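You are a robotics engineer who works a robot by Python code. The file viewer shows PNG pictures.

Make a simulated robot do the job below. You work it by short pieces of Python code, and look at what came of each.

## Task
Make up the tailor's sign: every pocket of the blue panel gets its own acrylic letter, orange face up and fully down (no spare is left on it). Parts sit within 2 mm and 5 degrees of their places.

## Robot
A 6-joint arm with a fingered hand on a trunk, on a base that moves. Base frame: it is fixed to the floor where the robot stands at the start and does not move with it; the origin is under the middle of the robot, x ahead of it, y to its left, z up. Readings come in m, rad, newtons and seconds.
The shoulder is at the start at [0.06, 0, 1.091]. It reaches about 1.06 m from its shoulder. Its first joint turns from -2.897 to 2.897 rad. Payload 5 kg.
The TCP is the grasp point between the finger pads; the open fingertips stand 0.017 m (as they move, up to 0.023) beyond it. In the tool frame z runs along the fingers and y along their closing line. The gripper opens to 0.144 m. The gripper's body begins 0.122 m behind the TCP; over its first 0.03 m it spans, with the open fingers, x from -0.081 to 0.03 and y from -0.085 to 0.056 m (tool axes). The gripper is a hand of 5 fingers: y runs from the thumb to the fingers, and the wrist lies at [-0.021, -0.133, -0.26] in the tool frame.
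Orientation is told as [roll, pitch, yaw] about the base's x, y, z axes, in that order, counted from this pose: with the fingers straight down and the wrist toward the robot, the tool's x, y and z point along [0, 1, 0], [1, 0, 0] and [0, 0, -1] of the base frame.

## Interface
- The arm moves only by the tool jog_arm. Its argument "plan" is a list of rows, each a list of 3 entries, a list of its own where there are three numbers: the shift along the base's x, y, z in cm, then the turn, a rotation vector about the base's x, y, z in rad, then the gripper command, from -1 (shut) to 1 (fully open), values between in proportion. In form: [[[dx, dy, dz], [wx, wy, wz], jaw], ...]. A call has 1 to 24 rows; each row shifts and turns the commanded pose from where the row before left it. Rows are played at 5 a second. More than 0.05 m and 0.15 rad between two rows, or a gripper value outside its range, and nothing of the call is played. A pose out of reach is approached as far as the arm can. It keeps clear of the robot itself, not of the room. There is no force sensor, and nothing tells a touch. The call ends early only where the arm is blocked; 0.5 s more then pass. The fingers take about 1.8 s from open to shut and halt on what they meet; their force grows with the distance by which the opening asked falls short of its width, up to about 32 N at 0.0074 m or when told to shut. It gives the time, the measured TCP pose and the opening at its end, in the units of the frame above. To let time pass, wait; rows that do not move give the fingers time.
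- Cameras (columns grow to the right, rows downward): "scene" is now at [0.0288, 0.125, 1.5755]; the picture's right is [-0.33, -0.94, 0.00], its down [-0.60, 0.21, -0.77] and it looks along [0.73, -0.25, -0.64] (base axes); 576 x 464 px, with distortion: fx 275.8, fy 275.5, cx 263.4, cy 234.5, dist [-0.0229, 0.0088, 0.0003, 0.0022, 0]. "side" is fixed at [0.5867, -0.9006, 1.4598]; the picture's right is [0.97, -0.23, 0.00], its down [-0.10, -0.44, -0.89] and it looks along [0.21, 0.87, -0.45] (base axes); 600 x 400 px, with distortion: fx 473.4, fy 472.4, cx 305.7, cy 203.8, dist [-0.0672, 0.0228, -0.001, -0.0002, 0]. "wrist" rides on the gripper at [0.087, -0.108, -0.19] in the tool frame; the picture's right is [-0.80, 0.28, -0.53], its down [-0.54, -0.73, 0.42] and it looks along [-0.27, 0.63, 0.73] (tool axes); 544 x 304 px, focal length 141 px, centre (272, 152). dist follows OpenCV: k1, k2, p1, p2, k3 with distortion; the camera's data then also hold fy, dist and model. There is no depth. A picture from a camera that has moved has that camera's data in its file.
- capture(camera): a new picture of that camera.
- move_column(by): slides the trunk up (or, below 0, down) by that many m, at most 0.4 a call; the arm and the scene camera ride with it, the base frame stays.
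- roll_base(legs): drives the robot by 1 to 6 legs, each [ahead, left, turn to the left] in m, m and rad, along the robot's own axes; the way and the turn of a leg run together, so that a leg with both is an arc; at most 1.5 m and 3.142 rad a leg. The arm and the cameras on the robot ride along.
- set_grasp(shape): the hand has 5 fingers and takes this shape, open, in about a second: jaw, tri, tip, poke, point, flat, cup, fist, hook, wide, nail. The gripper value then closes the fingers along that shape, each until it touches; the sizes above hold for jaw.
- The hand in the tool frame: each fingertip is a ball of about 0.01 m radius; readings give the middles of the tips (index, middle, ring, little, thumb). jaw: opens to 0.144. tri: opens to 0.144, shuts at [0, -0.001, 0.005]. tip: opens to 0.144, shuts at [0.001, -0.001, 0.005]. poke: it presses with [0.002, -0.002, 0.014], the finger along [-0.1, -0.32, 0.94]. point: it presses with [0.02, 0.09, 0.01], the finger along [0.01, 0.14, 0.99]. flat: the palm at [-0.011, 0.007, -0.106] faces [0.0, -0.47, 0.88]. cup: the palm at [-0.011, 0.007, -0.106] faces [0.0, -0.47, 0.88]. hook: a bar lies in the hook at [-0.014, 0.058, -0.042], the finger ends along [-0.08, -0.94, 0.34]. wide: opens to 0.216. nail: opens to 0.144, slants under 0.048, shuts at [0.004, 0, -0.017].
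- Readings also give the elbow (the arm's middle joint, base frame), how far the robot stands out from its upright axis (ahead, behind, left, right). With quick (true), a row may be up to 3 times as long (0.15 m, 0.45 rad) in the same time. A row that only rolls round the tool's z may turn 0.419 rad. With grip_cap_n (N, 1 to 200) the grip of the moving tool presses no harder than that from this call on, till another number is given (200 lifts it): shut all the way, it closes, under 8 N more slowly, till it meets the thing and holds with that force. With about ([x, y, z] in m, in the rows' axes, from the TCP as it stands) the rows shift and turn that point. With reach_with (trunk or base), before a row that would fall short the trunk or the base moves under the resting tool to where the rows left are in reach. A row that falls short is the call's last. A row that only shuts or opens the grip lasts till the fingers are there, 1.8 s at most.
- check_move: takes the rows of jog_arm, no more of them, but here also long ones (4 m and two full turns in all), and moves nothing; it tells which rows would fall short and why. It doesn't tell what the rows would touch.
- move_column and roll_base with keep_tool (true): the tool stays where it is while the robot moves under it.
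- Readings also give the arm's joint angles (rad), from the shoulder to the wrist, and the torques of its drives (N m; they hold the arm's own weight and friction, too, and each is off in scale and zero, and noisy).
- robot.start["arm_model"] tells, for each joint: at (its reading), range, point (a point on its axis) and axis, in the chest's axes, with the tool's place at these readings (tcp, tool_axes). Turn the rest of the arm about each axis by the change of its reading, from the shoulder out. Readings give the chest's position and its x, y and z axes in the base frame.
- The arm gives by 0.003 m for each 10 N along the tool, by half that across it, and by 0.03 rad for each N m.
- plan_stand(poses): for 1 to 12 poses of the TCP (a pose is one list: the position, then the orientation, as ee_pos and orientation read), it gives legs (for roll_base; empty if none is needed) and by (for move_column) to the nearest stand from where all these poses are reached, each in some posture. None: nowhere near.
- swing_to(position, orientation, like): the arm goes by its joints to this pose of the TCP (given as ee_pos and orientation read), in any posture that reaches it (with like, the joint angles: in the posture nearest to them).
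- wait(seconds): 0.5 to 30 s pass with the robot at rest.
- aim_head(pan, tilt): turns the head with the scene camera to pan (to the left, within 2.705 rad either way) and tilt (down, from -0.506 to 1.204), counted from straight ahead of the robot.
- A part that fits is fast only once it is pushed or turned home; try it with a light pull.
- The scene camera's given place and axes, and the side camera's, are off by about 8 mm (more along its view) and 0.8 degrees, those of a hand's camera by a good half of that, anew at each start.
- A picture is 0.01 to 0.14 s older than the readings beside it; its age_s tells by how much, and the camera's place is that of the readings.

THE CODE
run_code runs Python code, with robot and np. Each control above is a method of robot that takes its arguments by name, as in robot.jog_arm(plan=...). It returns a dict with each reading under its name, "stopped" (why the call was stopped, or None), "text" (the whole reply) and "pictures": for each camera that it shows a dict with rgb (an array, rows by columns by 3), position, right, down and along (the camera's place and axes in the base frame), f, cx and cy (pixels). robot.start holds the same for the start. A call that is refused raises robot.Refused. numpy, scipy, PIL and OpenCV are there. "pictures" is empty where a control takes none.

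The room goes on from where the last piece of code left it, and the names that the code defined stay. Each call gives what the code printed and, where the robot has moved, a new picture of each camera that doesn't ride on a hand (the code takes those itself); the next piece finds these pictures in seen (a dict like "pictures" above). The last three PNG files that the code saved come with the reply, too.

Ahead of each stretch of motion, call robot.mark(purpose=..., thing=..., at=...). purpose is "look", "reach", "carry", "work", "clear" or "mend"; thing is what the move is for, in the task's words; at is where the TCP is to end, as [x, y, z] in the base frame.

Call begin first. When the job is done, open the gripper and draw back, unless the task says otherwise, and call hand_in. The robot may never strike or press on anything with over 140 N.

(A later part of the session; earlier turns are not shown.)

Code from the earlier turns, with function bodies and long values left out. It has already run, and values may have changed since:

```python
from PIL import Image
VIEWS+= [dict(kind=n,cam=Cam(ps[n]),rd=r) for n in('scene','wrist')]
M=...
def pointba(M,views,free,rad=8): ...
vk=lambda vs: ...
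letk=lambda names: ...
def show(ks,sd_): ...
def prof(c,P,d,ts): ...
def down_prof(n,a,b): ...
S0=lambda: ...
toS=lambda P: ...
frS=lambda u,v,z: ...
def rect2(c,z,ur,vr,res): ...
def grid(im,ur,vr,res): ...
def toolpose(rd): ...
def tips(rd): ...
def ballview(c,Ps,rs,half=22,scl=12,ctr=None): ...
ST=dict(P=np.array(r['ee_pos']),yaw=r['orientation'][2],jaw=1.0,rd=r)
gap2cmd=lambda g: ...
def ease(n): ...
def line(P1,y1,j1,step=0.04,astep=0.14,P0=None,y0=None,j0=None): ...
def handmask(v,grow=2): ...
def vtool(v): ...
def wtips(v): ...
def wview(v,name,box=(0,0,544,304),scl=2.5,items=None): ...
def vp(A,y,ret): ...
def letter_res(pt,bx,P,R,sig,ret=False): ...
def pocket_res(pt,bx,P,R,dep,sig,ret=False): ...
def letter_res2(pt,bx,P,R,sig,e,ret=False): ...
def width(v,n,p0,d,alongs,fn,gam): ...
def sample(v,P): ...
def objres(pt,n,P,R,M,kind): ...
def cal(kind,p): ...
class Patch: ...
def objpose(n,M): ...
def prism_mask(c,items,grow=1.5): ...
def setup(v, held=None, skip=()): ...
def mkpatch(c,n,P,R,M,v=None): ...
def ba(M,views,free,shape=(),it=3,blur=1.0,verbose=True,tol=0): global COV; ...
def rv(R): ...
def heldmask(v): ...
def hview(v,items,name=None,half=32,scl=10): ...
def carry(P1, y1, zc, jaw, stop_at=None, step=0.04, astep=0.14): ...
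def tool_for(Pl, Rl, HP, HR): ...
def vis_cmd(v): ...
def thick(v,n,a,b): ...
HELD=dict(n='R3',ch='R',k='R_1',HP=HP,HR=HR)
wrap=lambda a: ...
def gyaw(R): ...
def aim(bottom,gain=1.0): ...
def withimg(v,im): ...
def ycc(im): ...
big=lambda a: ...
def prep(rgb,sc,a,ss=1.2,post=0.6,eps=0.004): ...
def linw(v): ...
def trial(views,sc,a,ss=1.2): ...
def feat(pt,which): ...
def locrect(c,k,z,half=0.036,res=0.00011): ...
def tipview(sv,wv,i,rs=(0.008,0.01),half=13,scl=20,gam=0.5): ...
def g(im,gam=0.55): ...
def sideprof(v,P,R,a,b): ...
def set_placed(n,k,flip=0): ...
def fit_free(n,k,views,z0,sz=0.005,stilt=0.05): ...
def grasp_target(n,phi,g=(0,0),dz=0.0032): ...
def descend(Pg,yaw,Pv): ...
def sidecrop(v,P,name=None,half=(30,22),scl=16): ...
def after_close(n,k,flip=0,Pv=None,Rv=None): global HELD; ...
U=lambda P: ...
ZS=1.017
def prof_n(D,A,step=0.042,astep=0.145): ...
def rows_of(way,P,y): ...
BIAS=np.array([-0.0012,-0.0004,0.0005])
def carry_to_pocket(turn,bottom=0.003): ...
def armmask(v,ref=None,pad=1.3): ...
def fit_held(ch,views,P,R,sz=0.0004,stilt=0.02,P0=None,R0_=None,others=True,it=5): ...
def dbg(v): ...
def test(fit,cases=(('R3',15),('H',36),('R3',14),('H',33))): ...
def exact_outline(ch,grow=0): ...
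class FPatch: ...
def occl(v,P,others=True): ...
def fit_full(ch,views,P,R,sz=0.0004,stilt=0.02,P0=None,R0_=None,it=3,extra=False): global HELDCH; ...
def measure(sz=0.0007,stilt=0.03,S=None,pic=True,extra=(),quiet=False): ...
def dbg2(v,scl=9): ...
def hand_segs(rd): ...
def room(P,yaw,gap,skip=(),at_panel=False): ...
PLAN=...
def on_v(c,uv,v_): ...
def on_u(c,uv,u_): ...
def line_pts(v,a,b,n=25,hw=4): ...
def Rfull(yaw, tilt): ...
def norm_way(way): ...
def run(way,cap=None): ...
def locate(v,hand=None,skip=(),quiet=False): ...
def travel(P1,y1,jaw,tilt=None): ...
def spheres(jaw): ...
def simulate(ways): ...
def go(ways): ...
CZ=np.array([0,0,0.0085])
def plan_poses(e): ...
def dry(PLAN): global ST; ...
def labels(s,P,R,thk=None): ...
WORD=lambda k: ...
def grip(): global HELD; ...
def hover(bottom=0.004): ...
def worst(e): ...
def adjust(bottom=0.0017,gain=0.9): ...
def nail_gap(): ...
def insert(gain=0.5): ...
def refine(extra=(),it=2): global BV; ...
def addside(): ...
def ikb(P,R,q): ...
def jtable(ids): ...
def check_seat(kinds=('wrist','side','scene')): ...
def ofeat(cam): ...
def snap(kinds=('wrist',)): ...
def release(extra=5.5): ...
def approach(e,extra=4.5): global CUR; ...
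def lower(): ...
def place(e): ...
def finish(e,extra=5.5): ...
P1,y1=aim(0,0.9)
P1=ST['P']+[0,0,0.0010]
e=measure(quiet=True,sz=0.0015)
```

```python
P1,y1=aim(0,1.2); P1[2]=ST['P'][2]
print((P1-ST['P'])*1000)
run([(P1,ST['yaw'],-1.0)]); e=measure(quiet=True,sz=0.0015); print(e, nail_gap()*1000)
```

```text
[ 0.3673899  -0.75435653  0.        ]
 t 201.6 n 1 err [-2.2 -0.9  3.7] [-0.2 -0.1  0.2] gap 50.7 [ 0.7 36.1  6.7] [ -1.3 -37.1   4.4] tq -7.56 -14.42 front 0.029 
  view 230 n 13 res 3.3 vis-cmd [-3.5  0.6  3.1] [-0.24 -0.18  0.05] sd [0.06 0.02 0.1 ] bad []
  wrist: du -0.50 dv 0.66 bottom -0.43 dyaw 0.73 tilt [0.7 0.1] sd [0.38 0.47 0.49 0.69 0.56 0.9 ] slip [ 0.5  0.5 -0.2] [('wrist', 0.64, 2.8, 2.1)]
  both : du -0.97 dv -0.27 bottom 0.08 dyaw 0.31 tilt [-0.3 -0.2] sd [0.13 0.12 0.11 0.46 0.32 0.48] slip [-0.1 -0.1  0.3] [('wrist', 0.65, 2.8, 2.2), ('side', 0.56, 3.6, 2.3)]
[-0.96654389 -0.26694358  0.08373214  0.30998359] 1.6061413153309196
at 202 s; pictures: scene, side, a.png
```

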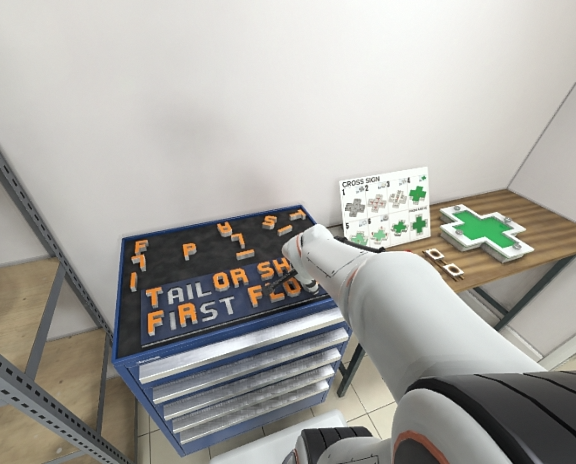

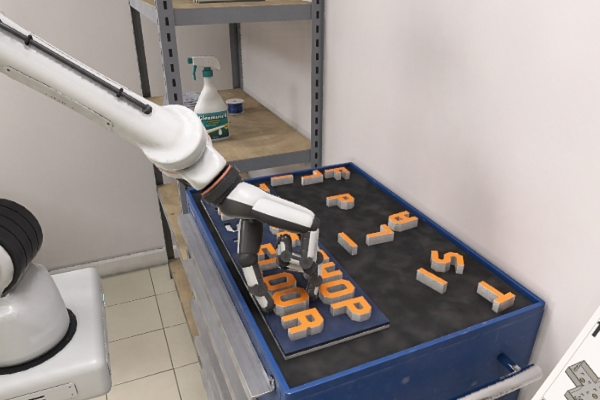

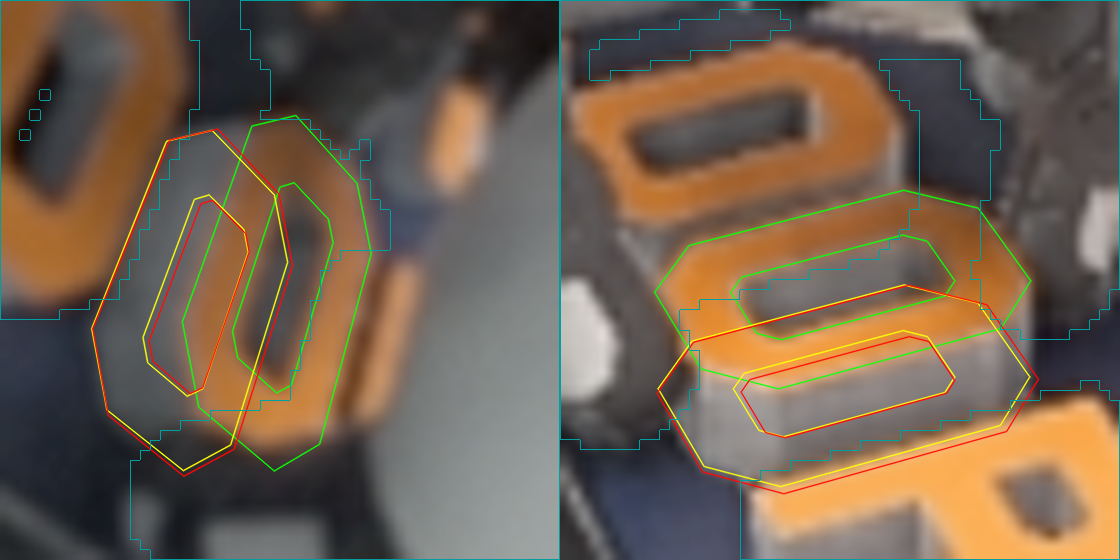

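```python
Pk,Rk=objpose('O_2b',M)
P1=ST['P']+Rk@np.array([0.0012,0.0001,0.0])
run([(P1,ST['yaw'],-1.0)]); e=measure(quiet=True,sz=0.0015); print(e, nail_gap()*1000)
```

```text
t 201.9 n 1 err [-1.9  0.1  3.3] [-0.1 -0.1  0.2] gap 50.7 [ 0.7 36.1  6.7] [ -1.3 -37.1   4.4] tq -7.13 -14.27 front 0.030 
  view 232 n 13 res 3.2 vis-cmd [-3.7  0.7  3.1] [-0.22 -0.21  0.1 ] sd [0.06 0.02 0.1 ] bad []
  wrist: du 1.50 dv 1.23 bottom -1.75 dyaw 0.04 tilt [ 0.8 -0.5] sd [0.41 0.54 0.48 0.83 0.55 0.85] slip [ 1.2  1.1 -1.6] [('wrist', 0.64, 3.5, 2.3)]
  both : du -0.19 dv 0.01 bottom -0.29 dyaw 0.12 tilt [ 0.4 -0.4] sd [0.14 0.15 0.1  0.57 0.35 0.61] slip [-0.4  0.1 -0.2] [('wrist', 0.65, 3.5, 2.3), ('side', 0.62, 3.8, 2.9)]
[-0.18779922  0.00908198 -0.29210145  0.12377849] 1.673333425510168
at 202 s; pictures: scene, side, a.png
```

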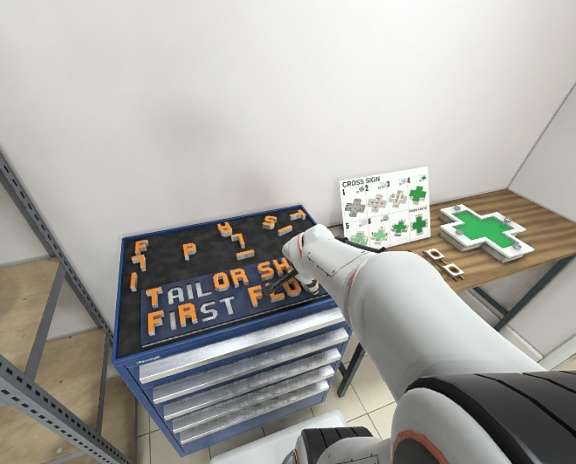

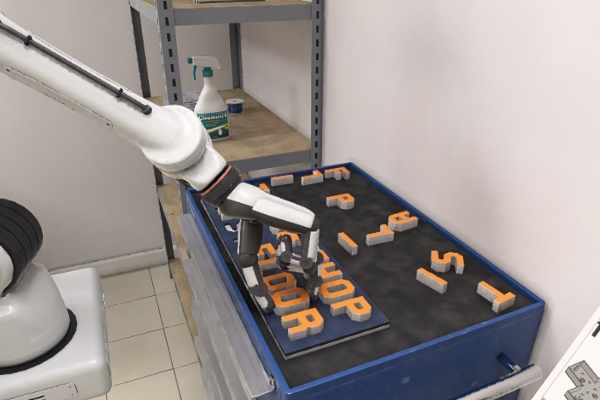

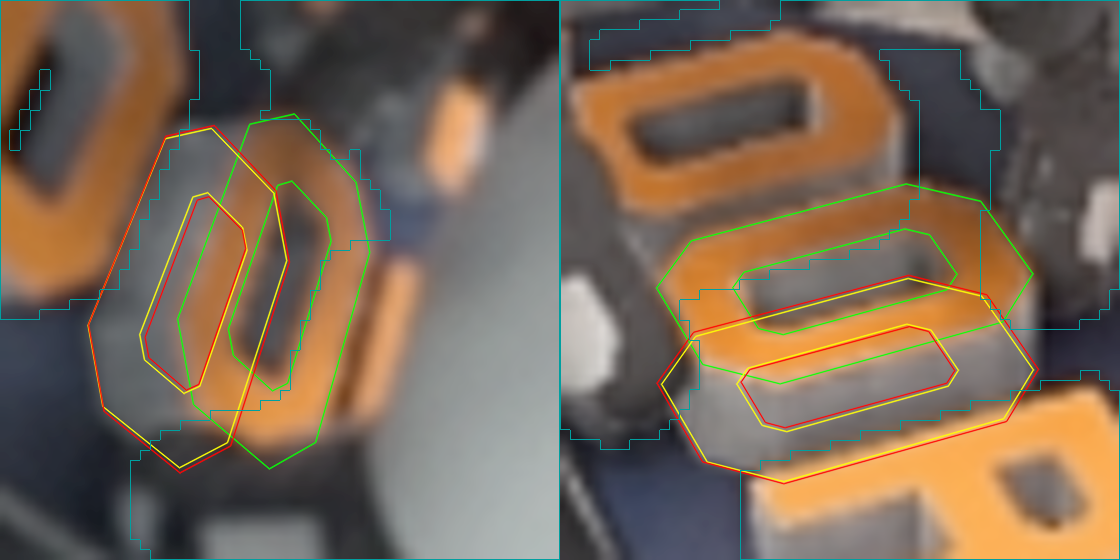

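```python
P1=ST['P']+[0,0,-0.0012]
run([(P1,ST['yaw'],-1.0)]); e=measure(quiet=True,sz=0.0015); print(e, nail_gap()*1000)
if e[2]<-0.25 and worst(e)<0.75:
    ok=release(5.0); print(ok)
```

```text
t 202.2 n 1 err [-1.8  0.1  4.4] [-0.2 -0.1  0.2] gap 51.0 [ 0.7 36.1  6.7] [ -1.3 -37.1   4.4] tq -6.24 -13.29 front 0.030 
  view 234 n 13 res 3.3 vis-cmd [-3.6  0.6  4.4] [-0.21 -0.17  0.07] sd [0.06 0.02 0.1 ] bad []
  wrist: du -0.89 dv -0.39 bottom 0.35 dyaw -0.95 tilt [0.2 0.2] sd [0.54 0.54 0.59 0.62 0.48 0.78] slip [-1.1 -0.3  0.4] [('wrist', 0.64, 3.6, 2.4)]
  both : du -0.24 dv -0.03 bottom -0.16 dyaw -0.77 tilt [ 0.2 -0.1] sd [0.12 0.15 0.1  0.54 0.34 0.52] slip [-0.5  0.1 -0.1] [('wrist', 0.64, 3.6, 2.4), ('side', 0.56, 4.4, 2.1)]
[-0.23671573 -0.03082332 -0.16001467 -0.77257931] 1.703937934171715
at 202 s; pictures: scene, side, a.png
```

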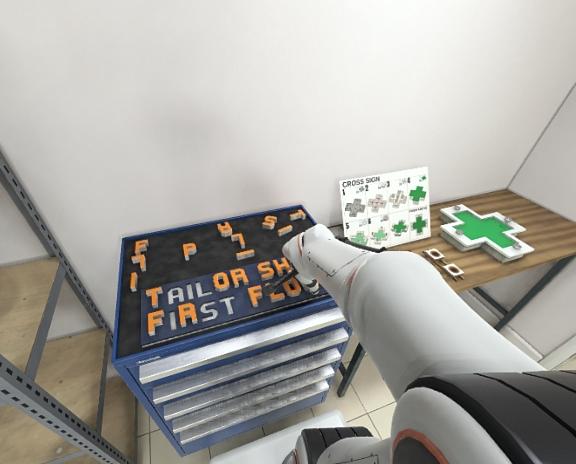

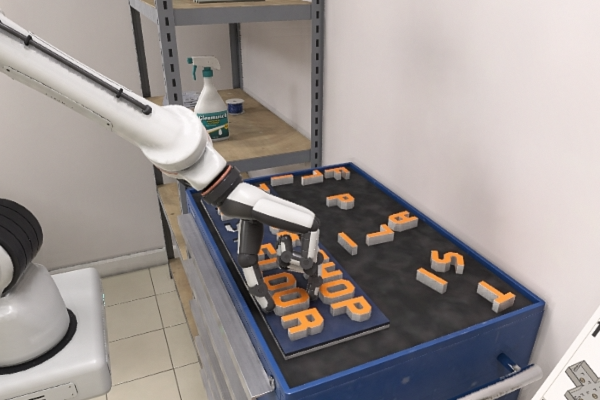

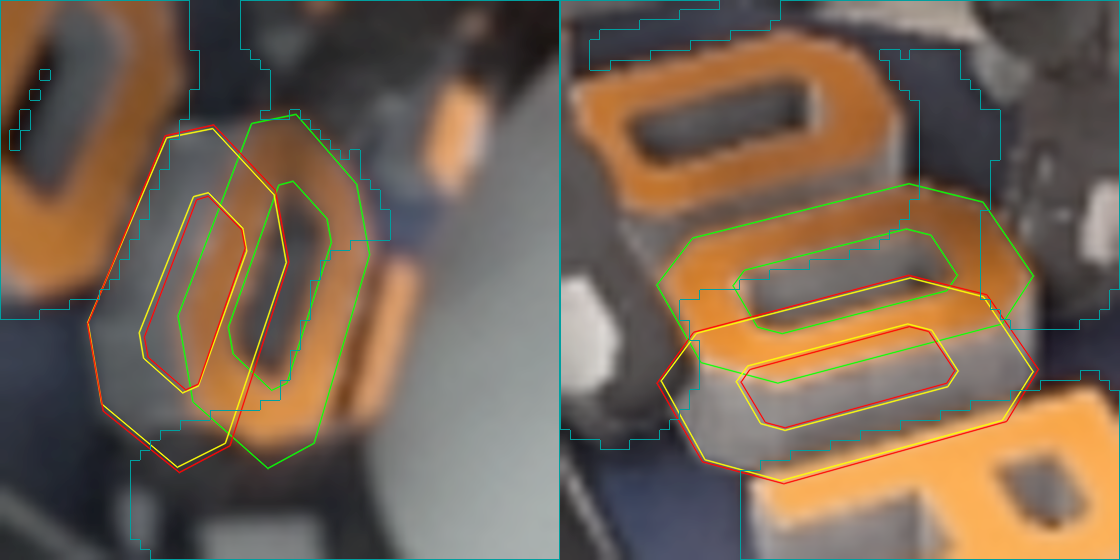

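```python
robot.mark(purpose='clear',thing='letter O',at=[float(a) for a in ST['P']+[0,0,0.03]])
P1=ST['P']+[0,0,0.0012]
run([(P1,ST['yaw'],-1.0),(P1,ST['yaw'],gap2cmd((56+5.0)/1000))]); ok=check_seat(('wrist','side')); print(ok)
```

```text
t 203.9 n 2 err [-2.1 -0.3  1.7] [-0.2 -0.1  0.1] gap 62.0 [-0.5 40.7  5. ] [ -1.9 -42.1   4.5] tq -8.99 -14.0 front 0.032 
  view 236 n 13 res 3.2 vis-cmd [-3.7 -0.2  2.8] [-0.23 -0.22 -0.01] sd [0.06 0.02 0.1 ] bad []
  RELEASED du 0.43 dv -0.17 top 14.20 dyaw -0.06 tilt [ 0.1 -0.4] sd [0.1  0.09 0.08 0.32 0.29 0.42] [('wrist', 0.79, 2.6, 1.7), ('side', 0.71, 3.6, 2.0)]
True
at 204 s; pictures: scene, side, c.png
```

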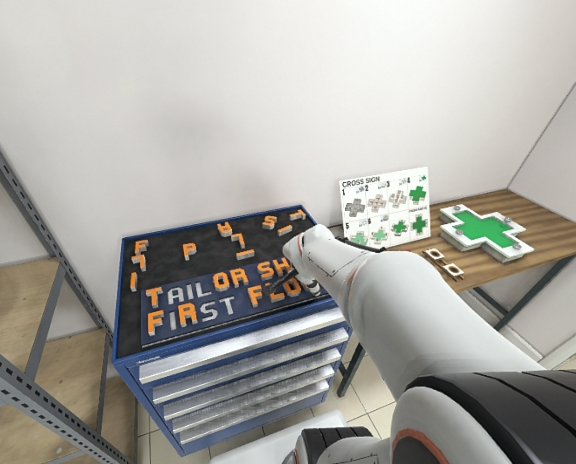

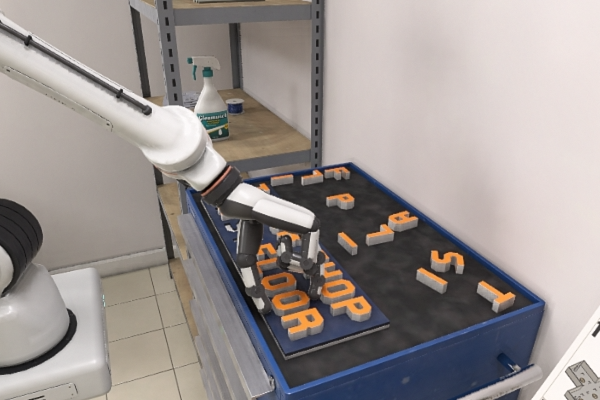

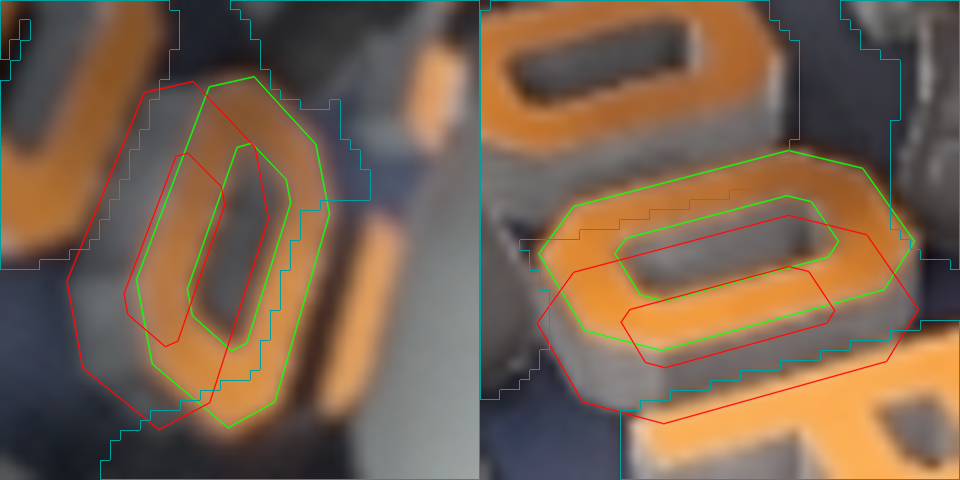

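```python
def nail_gap():
    h=HELD;t=np.radians(ST['tilt']);return h['Pv'][2]-M['zp']-(0.0202*np.cos(t[0])+0.0095*abs(np.sin(t[0]))+0.025*abs(np.sin(t[1])))
def place(e):
    if worst(e)>0.55 or e[2]>3.2: e=adjust()
    if worst(e)>1.3: e=adjust()
    print('  worst %.2f'%worst(e));assert worst(e)<1.3
    return insert(0.65)
print(PLAN[12]); approach(PLAN[12])
```

```text
('S2', 'S_2', 0, (0, 0), 56, 0, -35)
S2 -> S_2 room [(32.0, 'I1'), (25.9, 'rim')]
  sim {'err': 0.0, 'smin': 0.033, 'dq': 0.13, 'vmax': 0.3419, 'umin': -0.034}
 t 208.2 n 16 err [-2.5 -0.6  2.7] [-0.3 -0.  -0.3] gap 61.5 [-0.2 39.5  5.3] [ -1.9 -42.1   4.5] tq -30.09 -16.71 front 0.339 
  view 238 n 3 res 2.4 vis-cmd [-3.  -0.7  1.8] [-0.32 -0.19 -0.31] sd [0.08 0.05 0.23] bad []
  letter vs model [0.3  0.15 0.01] -0.18 [('wrist', 0.91, 3.6, 2.8)]
  sim {'err': 0.0, 'smin': 0.075, 'dq': 0.03, 'vmax': 0.3433, 'umin': 0.008}
 t 209.1 n 3 err [0.  0.4 1.2] [-0.3  0.  -0.3] gap 61.5 [-0.2 39.5  5.3] [ -1.9 -42.1   4.5] tq -31.3 -16.69 front 0.342 
  view 239 n 3 res 2.6 vis-cmd [-1.8 -0.1  1.2] [-0.31 -0.   -0.32] sd [0.06 0.03 0.22] bad []
  to target (tool axes) [-0.7 -0.4  0.3]
at 209 s; pictures: scene, side
```

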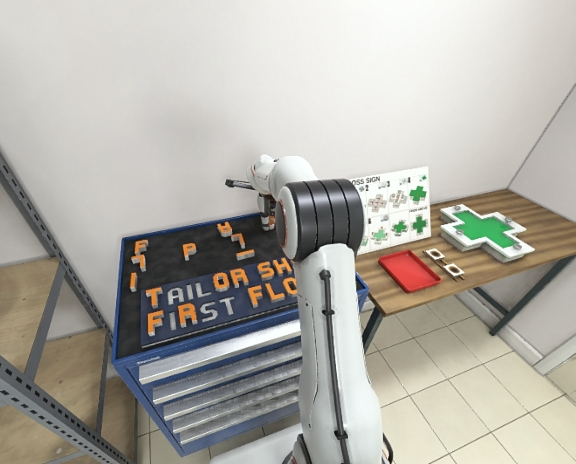

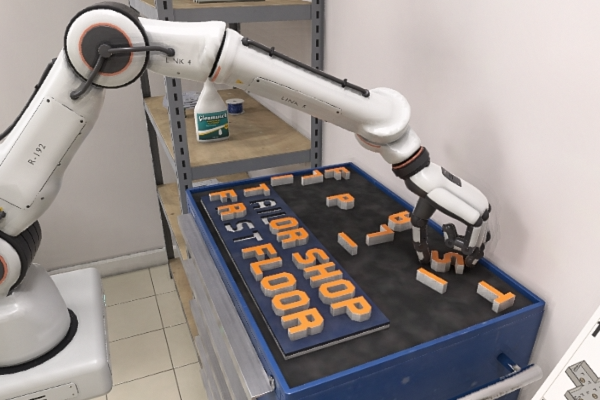

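```python
im=Image.fromarray(seen['side']['rgb']).crop((190,170,400,370)).resize((1050,1000),Image.BICUBIC); im.save('a.png')
```

```text
at 209 s; pictures: a.png
```

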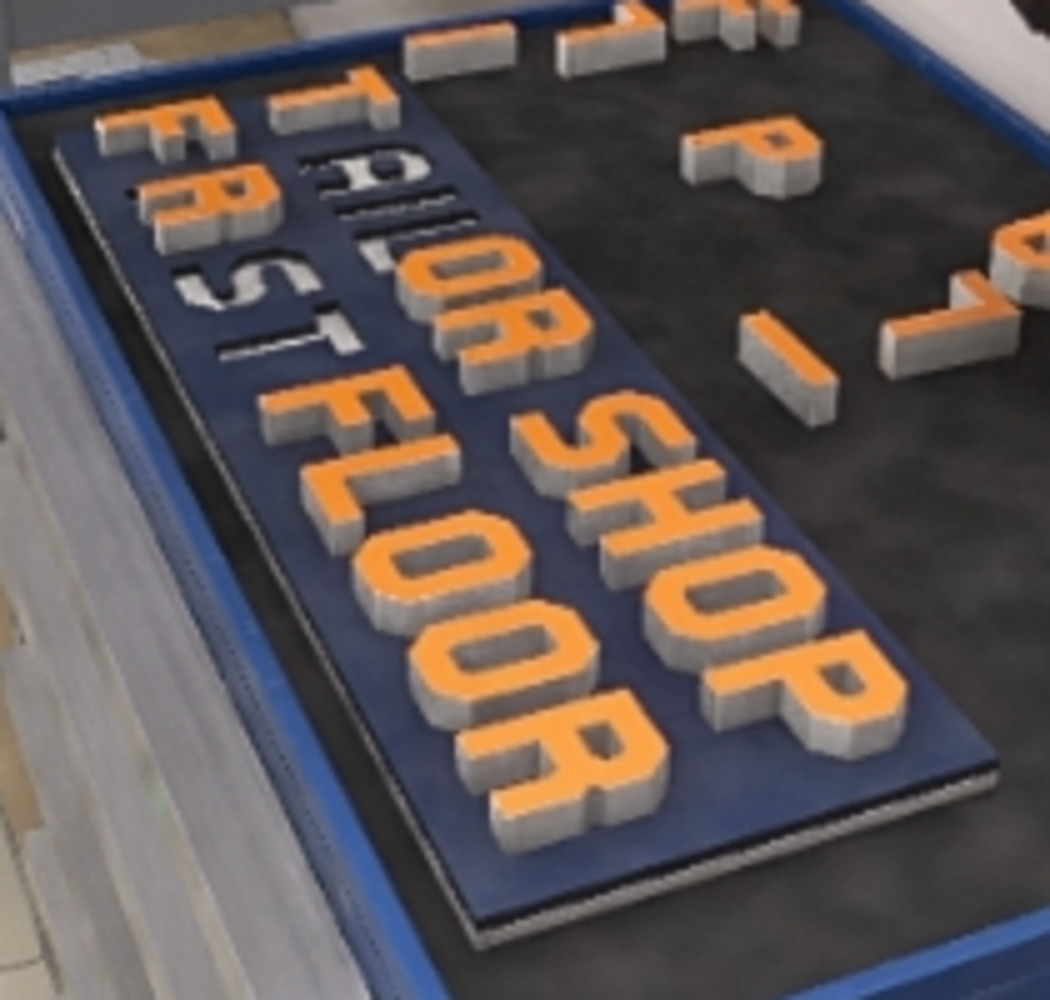

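```python
i=addside(); refine([200,213,215,236,238,i]); print(VIEWS[i].get('stat'))
grip(); e=hover(0.0035); print(e)
```

```text
px 710.26±0.16; py -126.86±0.16; pth 173.62±0.59; zp 973.73±1.18; zt 980.47±1.18; zq 987.94±1.18; g 14.02±0.01; sp 27.91±0.04; rp 80.08±0.02; grow 0.64±0.01; dep 5.82±0.03; wrist.0 2.07±0.67; wrist.1 1.92±0.49; wrist.2 -3.22±0.87; wrist.3 -1.16±0.47; wrist.4 -1.85±0.42; wrist.5 -0.90±0.54
R_1 [-0.15 -0.45] 0.26; H_1 [-0.59  0.18] 0.04; T_1 [-0.46 -0.68] -0.01; P_1 [ 0.07 -0.07] -1.28; O_1b [-0.47  0.26] -0.19; F_2b [-0.34 -0.37] -0.59; F_2a [ 0.23 -0.35] -0.03; O_1a [ 0.5  -0.15] -0.2; L_2 [ 0.54 -0.48] -0.36; S_1 [0.36 0.04] -0.05; R_2b [-0.11 -0.55] 0.01; O_2a [-0.48 -0.29] 0.42; R_2a [0.19 0.03] 0.23; O_2b [ 0.45 -0.16] -0.79; 
None
 t 210.2 n 1 err [0.  0.3 1.7] [-0.3  0.  -0.3] gap 51.8 [ 0.4 37.2  4.6] [  0.4 -35.9   3.4] tq -31.27 -16.71 front 0.339 
  view 242 n 2 res 2.6 vis-cmd [-1.7 -0.2  1.2] [-0.25 -0.05 -0.32] sd [0.06 0.02 0.28] bad []
  moved (tool axes) [ 0.5   2.09 -0.09] [ 0.02  0.03 -0.67] [('wrist', 0.84, 2.6, 3.1), ('side', 0.9, 6.4, 3.1)]
  in hand [-0.28  1.65 -0.53]
  room at pocket [(25.8, 'R2'), (29.1, 'O3')]
  sim {'err': 0.0, 'smin': 0.048, 'dq': 0.12, 'vmax': 0.3416, 'umin': -0.209}
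 t 215.1 n 19 err [-2.2 -0.4  2.2] [-0.1 -0.   0.1] gap 51.3 [-0.1 37.5  5.9] [  0.4 -35.9   3.4] tq -8.33 -16.26 front 0.025 
  view 244 n 16 res 3.5 vis-cmd [-3.7 -1.7  1.6] [-0.15  0.03 -0.11] sd [0.06 0.04 0.08] bad []
  wrist: du 0.93 dv -2.89 bottom 4.86 dyaw 0.13 tilt [-0.2 -0.3] sd [0.4  0.21 0.59 0.67 0.51 0.43] slip [ 0.  -0.1  0.2] [('wrist', 0.83, 2.5, 2.0)]
[ 0.92947877 -2.89496302  4.85700871  0.12991434]
at 215 s; pictures: scene, side, b.png, a.png
```

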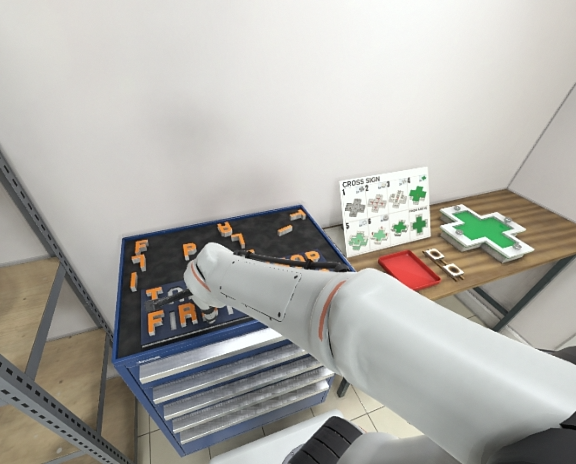

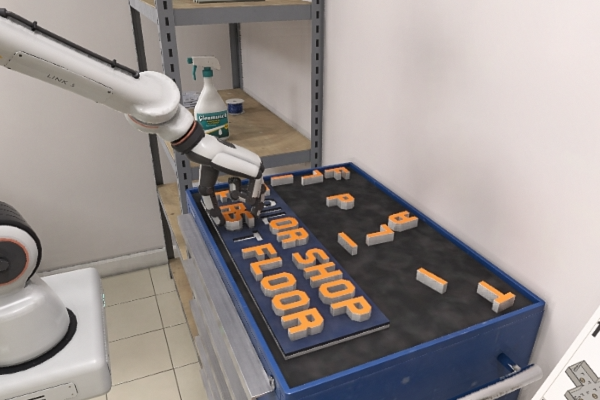

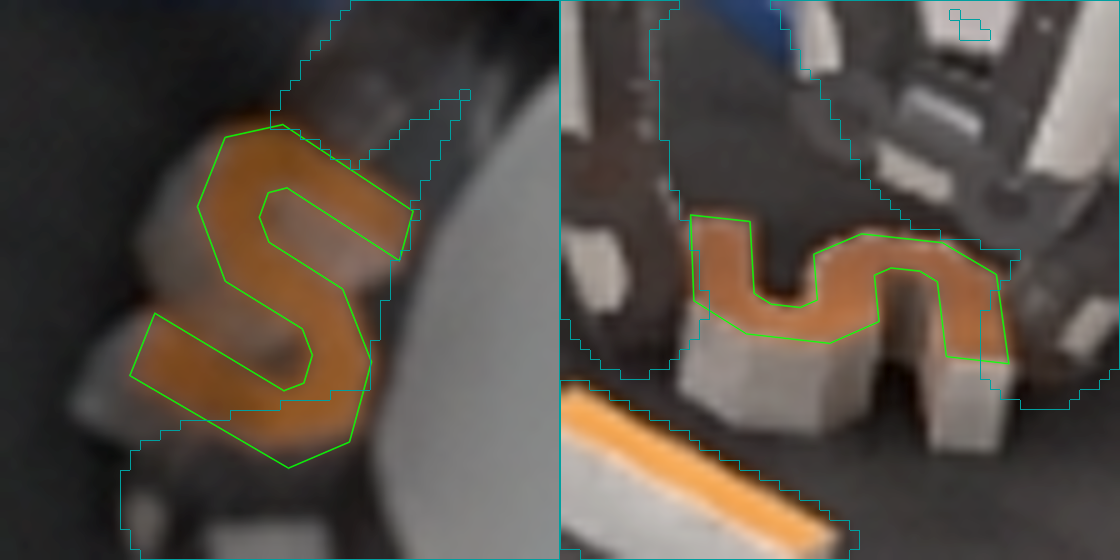

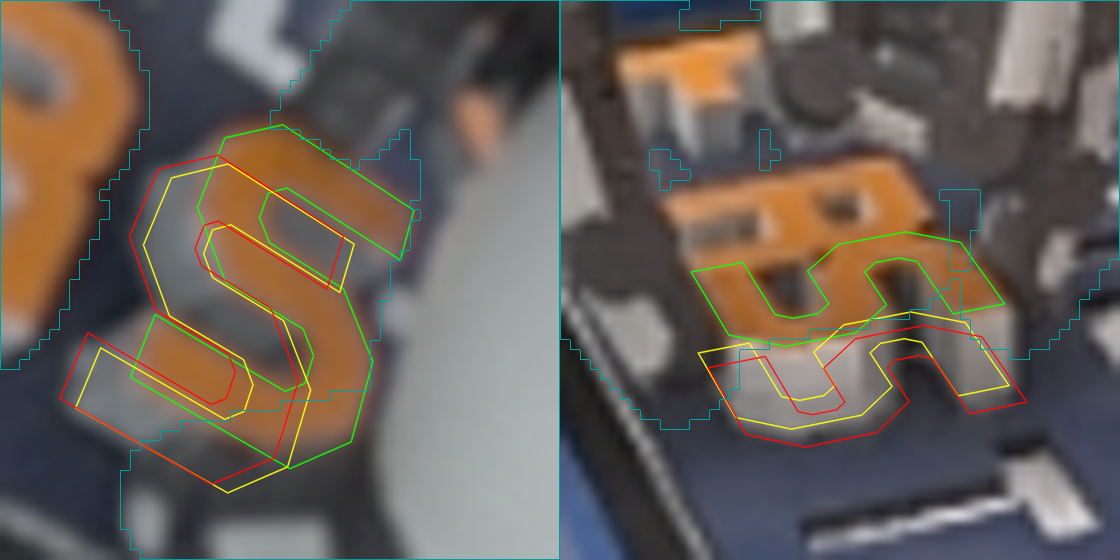

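```python
print(CZ,ZS,BIAS, M['zp'], M['zt'])
CZ=CZ-np.array([0,0,0.0044])
NAIL=0.0158
def nail_gap():
    h=HELD;t=np.radians(ST['tilt']);return h['Pv'][2]-M['zp']-(NAIL*np.cos(t[0])+0.0095*abs(np.sin(t[0]))+0.025*abs(np.sin(t[1])))
print('nail gap',nail_gap()*1000,'bottom',e[2])
e=adjust(0.0017); print(e,'worst',worst(e),nail_gap()*1000)
```

```text
[0.     0.     0.0085] 1.017 [-0.0012 -0.0004  0.0005] 0.9737287246008076 0.9804703781652806
nail gap 6.786934671223221 bottom 4.8570087050456845
 t 215.8 n 1 err [-2.3 -0.2  2.6] [-0.2  0.1  0.2] gap 51.3 [-0.1 37.5  5.9] [  0.4 -35.9   3.4] tq -8.45 -16.11 front 0.028 
  view 246 n 16 res 3.5 vis-cmd [-2.9 -1.9  1.6] [-0.19  0.09  0.03] sd [0.05 0.04 0.07] bad []
  wrist: du 0.62 dv 0.73 bottom 1.23 dyaw 0.38 tilt [-0.3 -0.3] sd [0.48 0.24 0.68 0.7  0.51 0.39] slip [ 0.2  0.2 -0.2] [('wrist', 0.83, 2.6, 2.1)]
  both : du 0.56 dv 0.64 bottom 1.30 dyaw 0.57 tilt [-0.4 -0.2] sd [0.14 0.13 0.2  0.48 0.39 0.36] slip [ 0.2  0.2 -0.1] [('wrist', 0.84, 2.6, 2.0), ('side', 0.26, 6.3, 2.0)]
[0.56063981 0.63515121 1.29633797 0.56573848] worst 0.8371117925655533 3.617493393936532
at 216 s; pictures: scene, side, a.png
```

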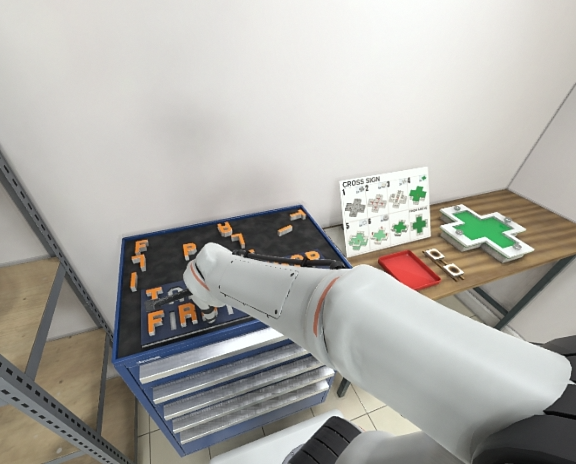

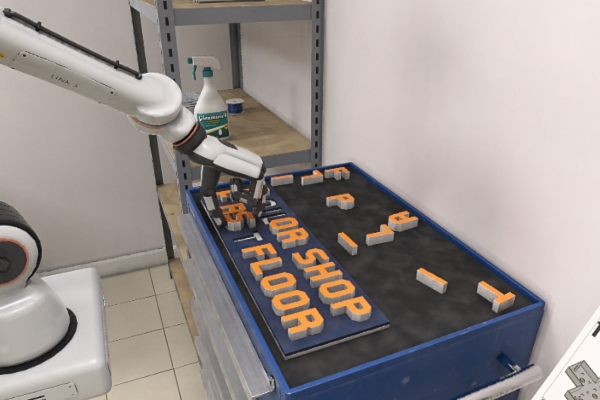

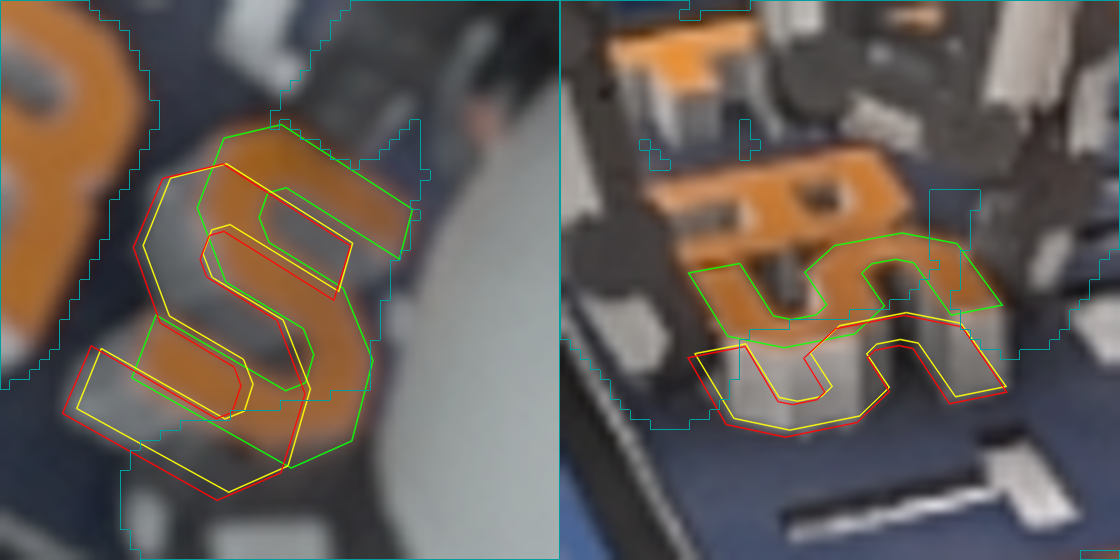

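```python
BIAS=np.array([-0.0026,-0.0009,0.0014])
e=insert(0.75); print(e); ok=finish(e); print(ok)
```

```text
t 216.4 n 2 err [-1.9  0.2  3.9] [-0.3  0.2 -0. ] gap 51.3 [-0.4 37.6  5.5] [  0.4 -35.9   3.4] tq -7.33 -14.66 front 0.028 
  view 248 n 16 res 3.8 vis-cmd [-2.9 -1.7  3. ] [-0.21  0.11 -0.02] sd [0.05 0.04 0.07] bad []
  wrist: du -0.30 dv -0.19 bottom -0.12 dyaw -0.28 tilt [-0.2 -0.2] sd [0.43 0.21 0.61 0.65 0.49 0.42] slip [-0.1 -0.3  0.5] [('wrist', 0.83, 2.4, 2.2)]
  both : du -0.01 dv 0.19 bottom -0.79 dyaw -0.29 tilt [-0.2 -0.2] sd [0.15 0.12 0.18 0.46 0.38 0.34] slip [ 0.2  0.1 -0.1] [('wrist', 0.84, 2.3, 2.2), ('side', 0.3, 5.3, 1.9)]
  nail gap 1.52
[-0.01076897  0.19229349 -0.78799764 -0.2944577 ]
 t 217.5 n 1 err [-0.6  0.5  3. ] [-0.3  0.2 -0. ] gap 60.0 [ 0.4 40.3  6.6] [ -1.2 -40.8   4. ] tq -7.69 -13.58 front 0.032 
  view 250 n 16 res 3.5 vis-cmd [-2.1 -1.2  2.7] [-0.18  0.19 -0.05] sd [0.05 0.04 0.07] bad []
  RELEASED du -0.14 dv 0.57 top 14.11 dyaw -0.35 tilt [-0.  -0.2] sd [0.13 0.1  0.19 0.54 0.37 0.35] [('wrist', 0.88, 2.1, 2.0), ('side', 0.57, 4.9, 2.5)]
  seated True
True
at 218 s; pictures: scene, side, a.png, c.png
```

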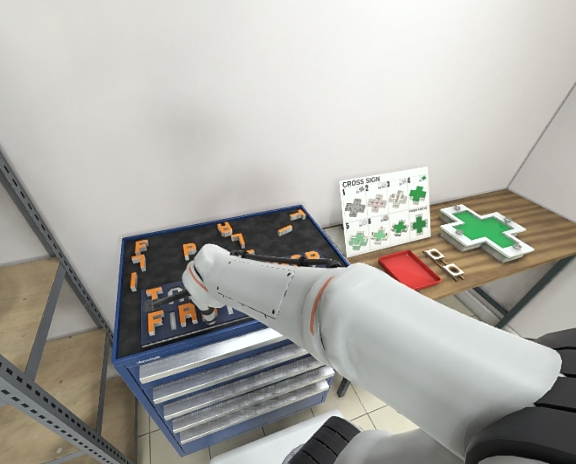

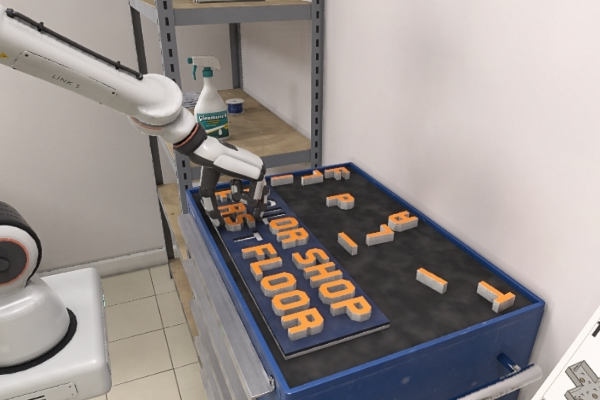

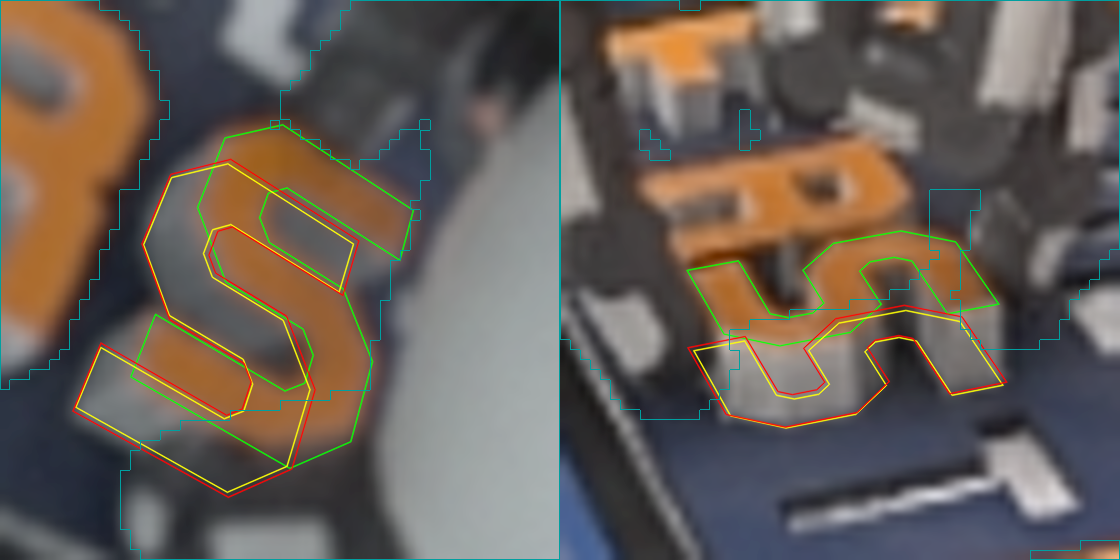

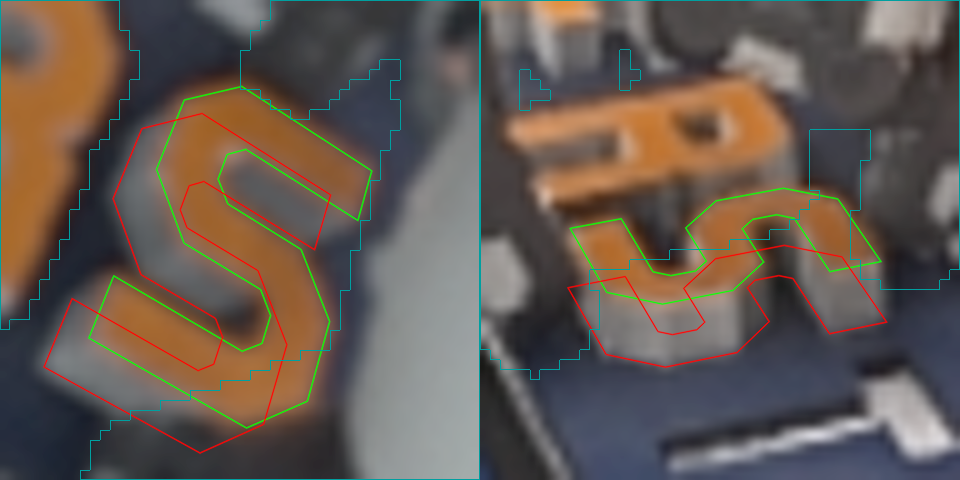

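```python
print(PLAN[13], (plan_poses(PLAN[13])[0][2]-M['zt'])*1000); approach(PLAN[13])
```

```text
('I2', 'I_2', 0, (0, 0), 56, 0, -3) -0.7000000000000339
I2 -> I_2 room [(12.4, 'panel'), (7.9, 'L1')]
  sim {'err': 0.0, 'smin': 0.049, 'dq': 0.12, 'vmax': 0.1986, 'umin': -0.404}
 t 221.5 n 14 err [-1.7 -1.1  1.5] [-0.  -0.2 -0.1] gap 59.9 [ 0.4 40.3  6.6] [  0.5 -41.9   4.4] tq -24.99 -15.9 front 0.199 
  view 252 n 10 res 3.7 vis-cmd [-2.1 -2.1  0.6] [-0.03 -0.24 -0.15] sd [0.08 0.11 0.18] bad []
  letter vs model [0.15 0.15 0.  ] -0.4 [('wrist', 0.94, 3.4, 2.4)]
  sim {'err': 0.0, 'smin': 0.078, 'dq': 0.03, 'vmax': 0.1984, 'umin': -0.405}
 t 222.5 n 3 err [-1.7 -2.1  1.4] [-0.  -0.2 -0.1] gap 59.9 [ 0.4 40.3  6.6] [  0.5 -41.9   4.4] tq -25.48 -15.36 front 0.198 
  view 253 n 8 res 5.2 vis-cmd [-3.1 -2.2  0.6] [-0.05 -0.23 -0.17] sd [0.08 0.14 0.23] bad []
  to target (tool axes) [ 0.4  0.9 -0.2]
at 222 s; pictures: scene, side
```

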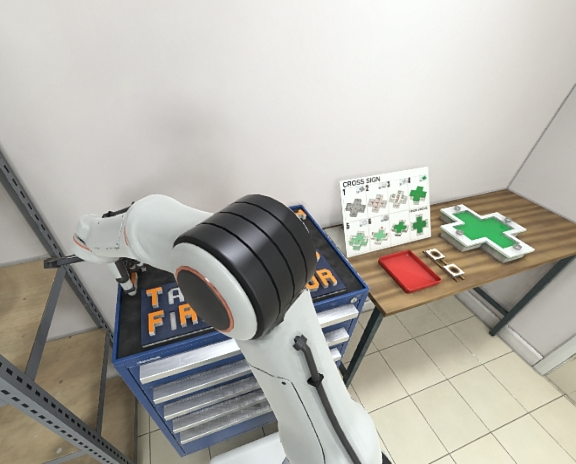

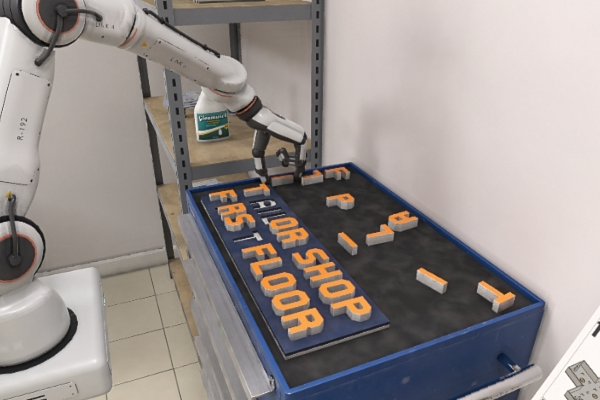

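```python
grip(); e=hover(0.0035); print(e)
```

```text
t 223.7 n 2 err [-2.5 -0.7  0.8] [-0.  -0.2 -0.1] gap 51.5 [ 0.1 36.   6.4] [  0.5 -36.6   4.9] tq -25.66 -15.4 front 0.197 
  view 255 n 7 res 4.3 vis-cmd [-3.1 -2.4  0.7] [-0.   -0.21 -0.15] sd [0.08 0.14 0.23] bad []
  moved (tool axes) [0.38 1.5  0.16] [ 0.13  0.04 -0.2 ] [('wrist', 0.91, 2.3, 2.0), ('side', 0.9, 7.0, 2.8)]
  in hand [ 0.53  1.7  -0.52]
  room at pocket [(13.6, 'R2'), (12.7, 'R2')]
  sim {'err': 0.0, 'smin': 0.067, 'dq': 0.12, 'vmax': 0.1971, 'umin': -0.405}
 t 227.5 n 14 err [-2.  -0.5 -0.2] [ 0.1  0.  -0.4] gap 51.5 [ 0.1 36.   6.4] [  0.5 -36.6   4.9] tq -11.63 -15.29 front 0.028 
  view 257 n 9 res 3.9 vis-cmd [-2.  -1.9  0.8] [ 0.   -0.07 -0.34] sd [0.12 0.07 0.18] bad []
  wrist: du 0.89 dv 0.35 bottom 2.62 dyaw -0.28 tilt [-0.9  1. ] sd [0.79 0.3  0.86 1.17 1.29 0.66] slip [ 0.1  0.3 -0.3] [('wrist', 0.88, 2.5, 2.3)]
[ 0.89006724  0.3462689   2.62331192 -0.28342262]
at 228 s; pictures: scene, side, b.png, a.png
```

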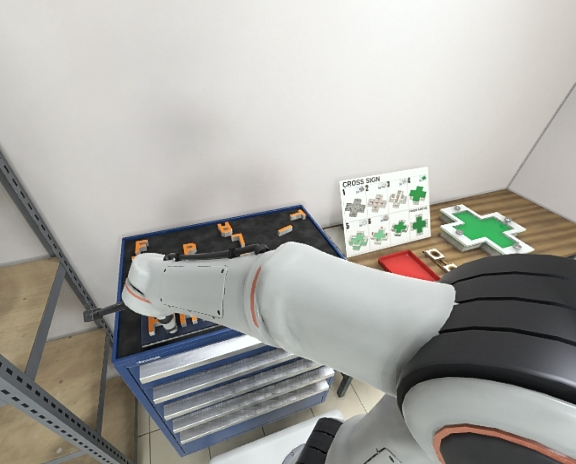

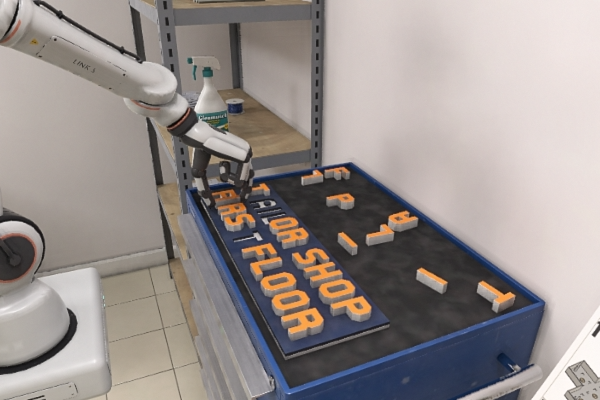

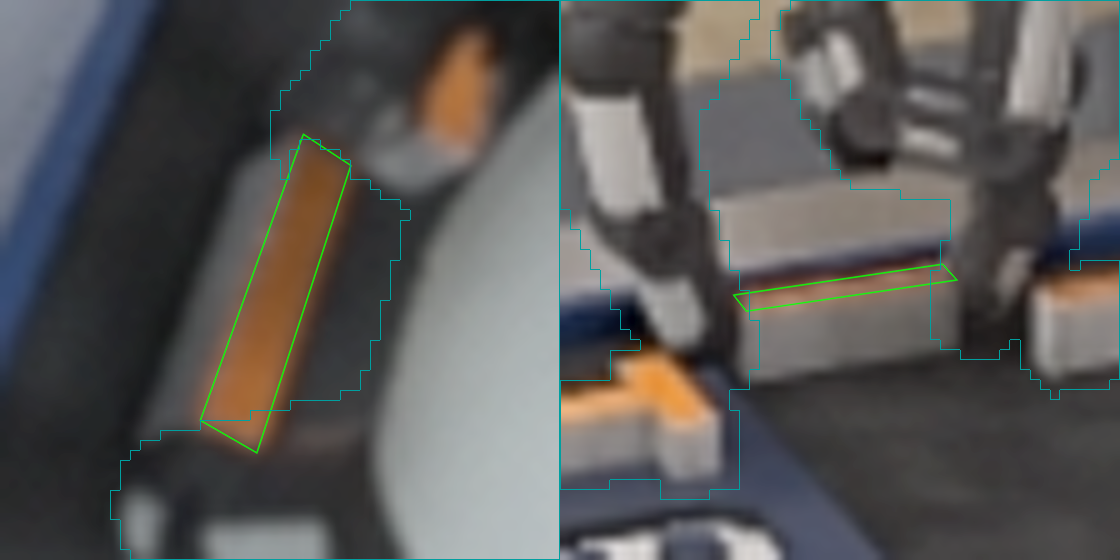

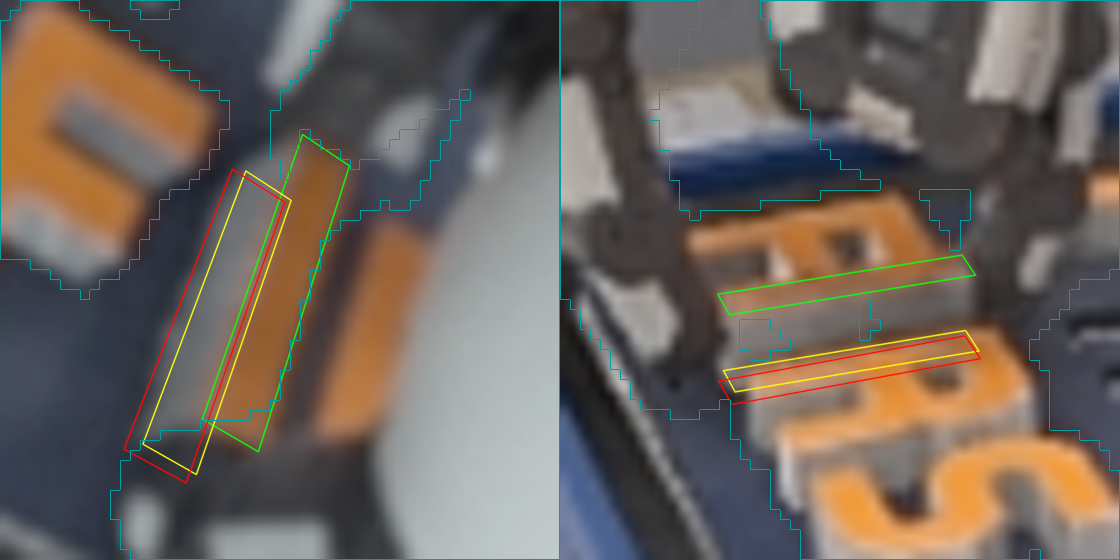

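```python
e=place(e); print(e); ok=finish(e); print(ok)
```

```text
t 228.0 n 1 err [-1.  -0.1  1.5] [-0.2  0.  -0.1] gap 51.5 [ 0.1 36.   6.4] [  0.5 -36.6   4.9] tq -11.95 -15.88 front 0.029 
  view 259 n 9 res 4.0 vis-cmd [-1.6 -2.2  0.9] [-0.05 -0.08 -0.25] sd [0.12 0.08 0.18] bad []
  wrist: du 0.69 dv 0.18 bottom 1.87 dyaw 0.64 tilt [-0.4  0.5] sd [0.89 0.3  0.82 1.37 1.07 0.81] slip [ 0.2 -0.1 -0.2] [('wrist', 0.91, 3.2, 2.2)]
  worst 1.00
 t 228.9 n 2 err [-1.9 -0.8  2.4] [-0.1 -0.  -0.2] gap 51.5 [ 0.1 36.   6.4] [  0.5 -36.6   4.9] tq -10.88 -14.24 front 0.028 
  view 261 n 9 res 3.4 vis-cmd [-1.9 -1.7  1.9] [-0.11 -0.09 -0.2 ] sd [0.13 0.07 0.19] bad []
  wrist: du -0.44 dv -0.62 bottom -1.67 dyaw -0.35 tilt [-1.1  0.4] sd [0.62 0.41 0.74 1.32 1.16 0.66] slip [ 0.1 -0.3  0.1] [('wrist', 0.91, 2.5, 2.5)]
  nail gap 1.08
[-0.44184231 -0.622037   -1.67270237 -0.34567376]
 t 230.3 n 1 err [-2.1 -1.2  2.1] [-0.  -0.1 -0.2] gap 62.6 [ 1.7 42.7  4.6] [  0.7 -42.3   4.2] tq -10.97 -15.02 front 0.032 
  view 263 n 9 res 3.9 vis-cmd [-2.2 -2.   1.5] [-0.1  -0.15 -0.2 ] sd [0.13 0.08 0.19] bad []
  RELEASED du -0.34 dv -0.62 top 14.20 dyaw 0.32 tilt [0.3 0.4] sd [0.2  0.14 0.25 0.94 0.7  0.36] [('wrist', 0.96, 2.4, 1.8), ('side', 0.3, 3.4, 3.8)]
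  seated True
True
at 230 s; pictures: scene, side, a.png, c.png
```

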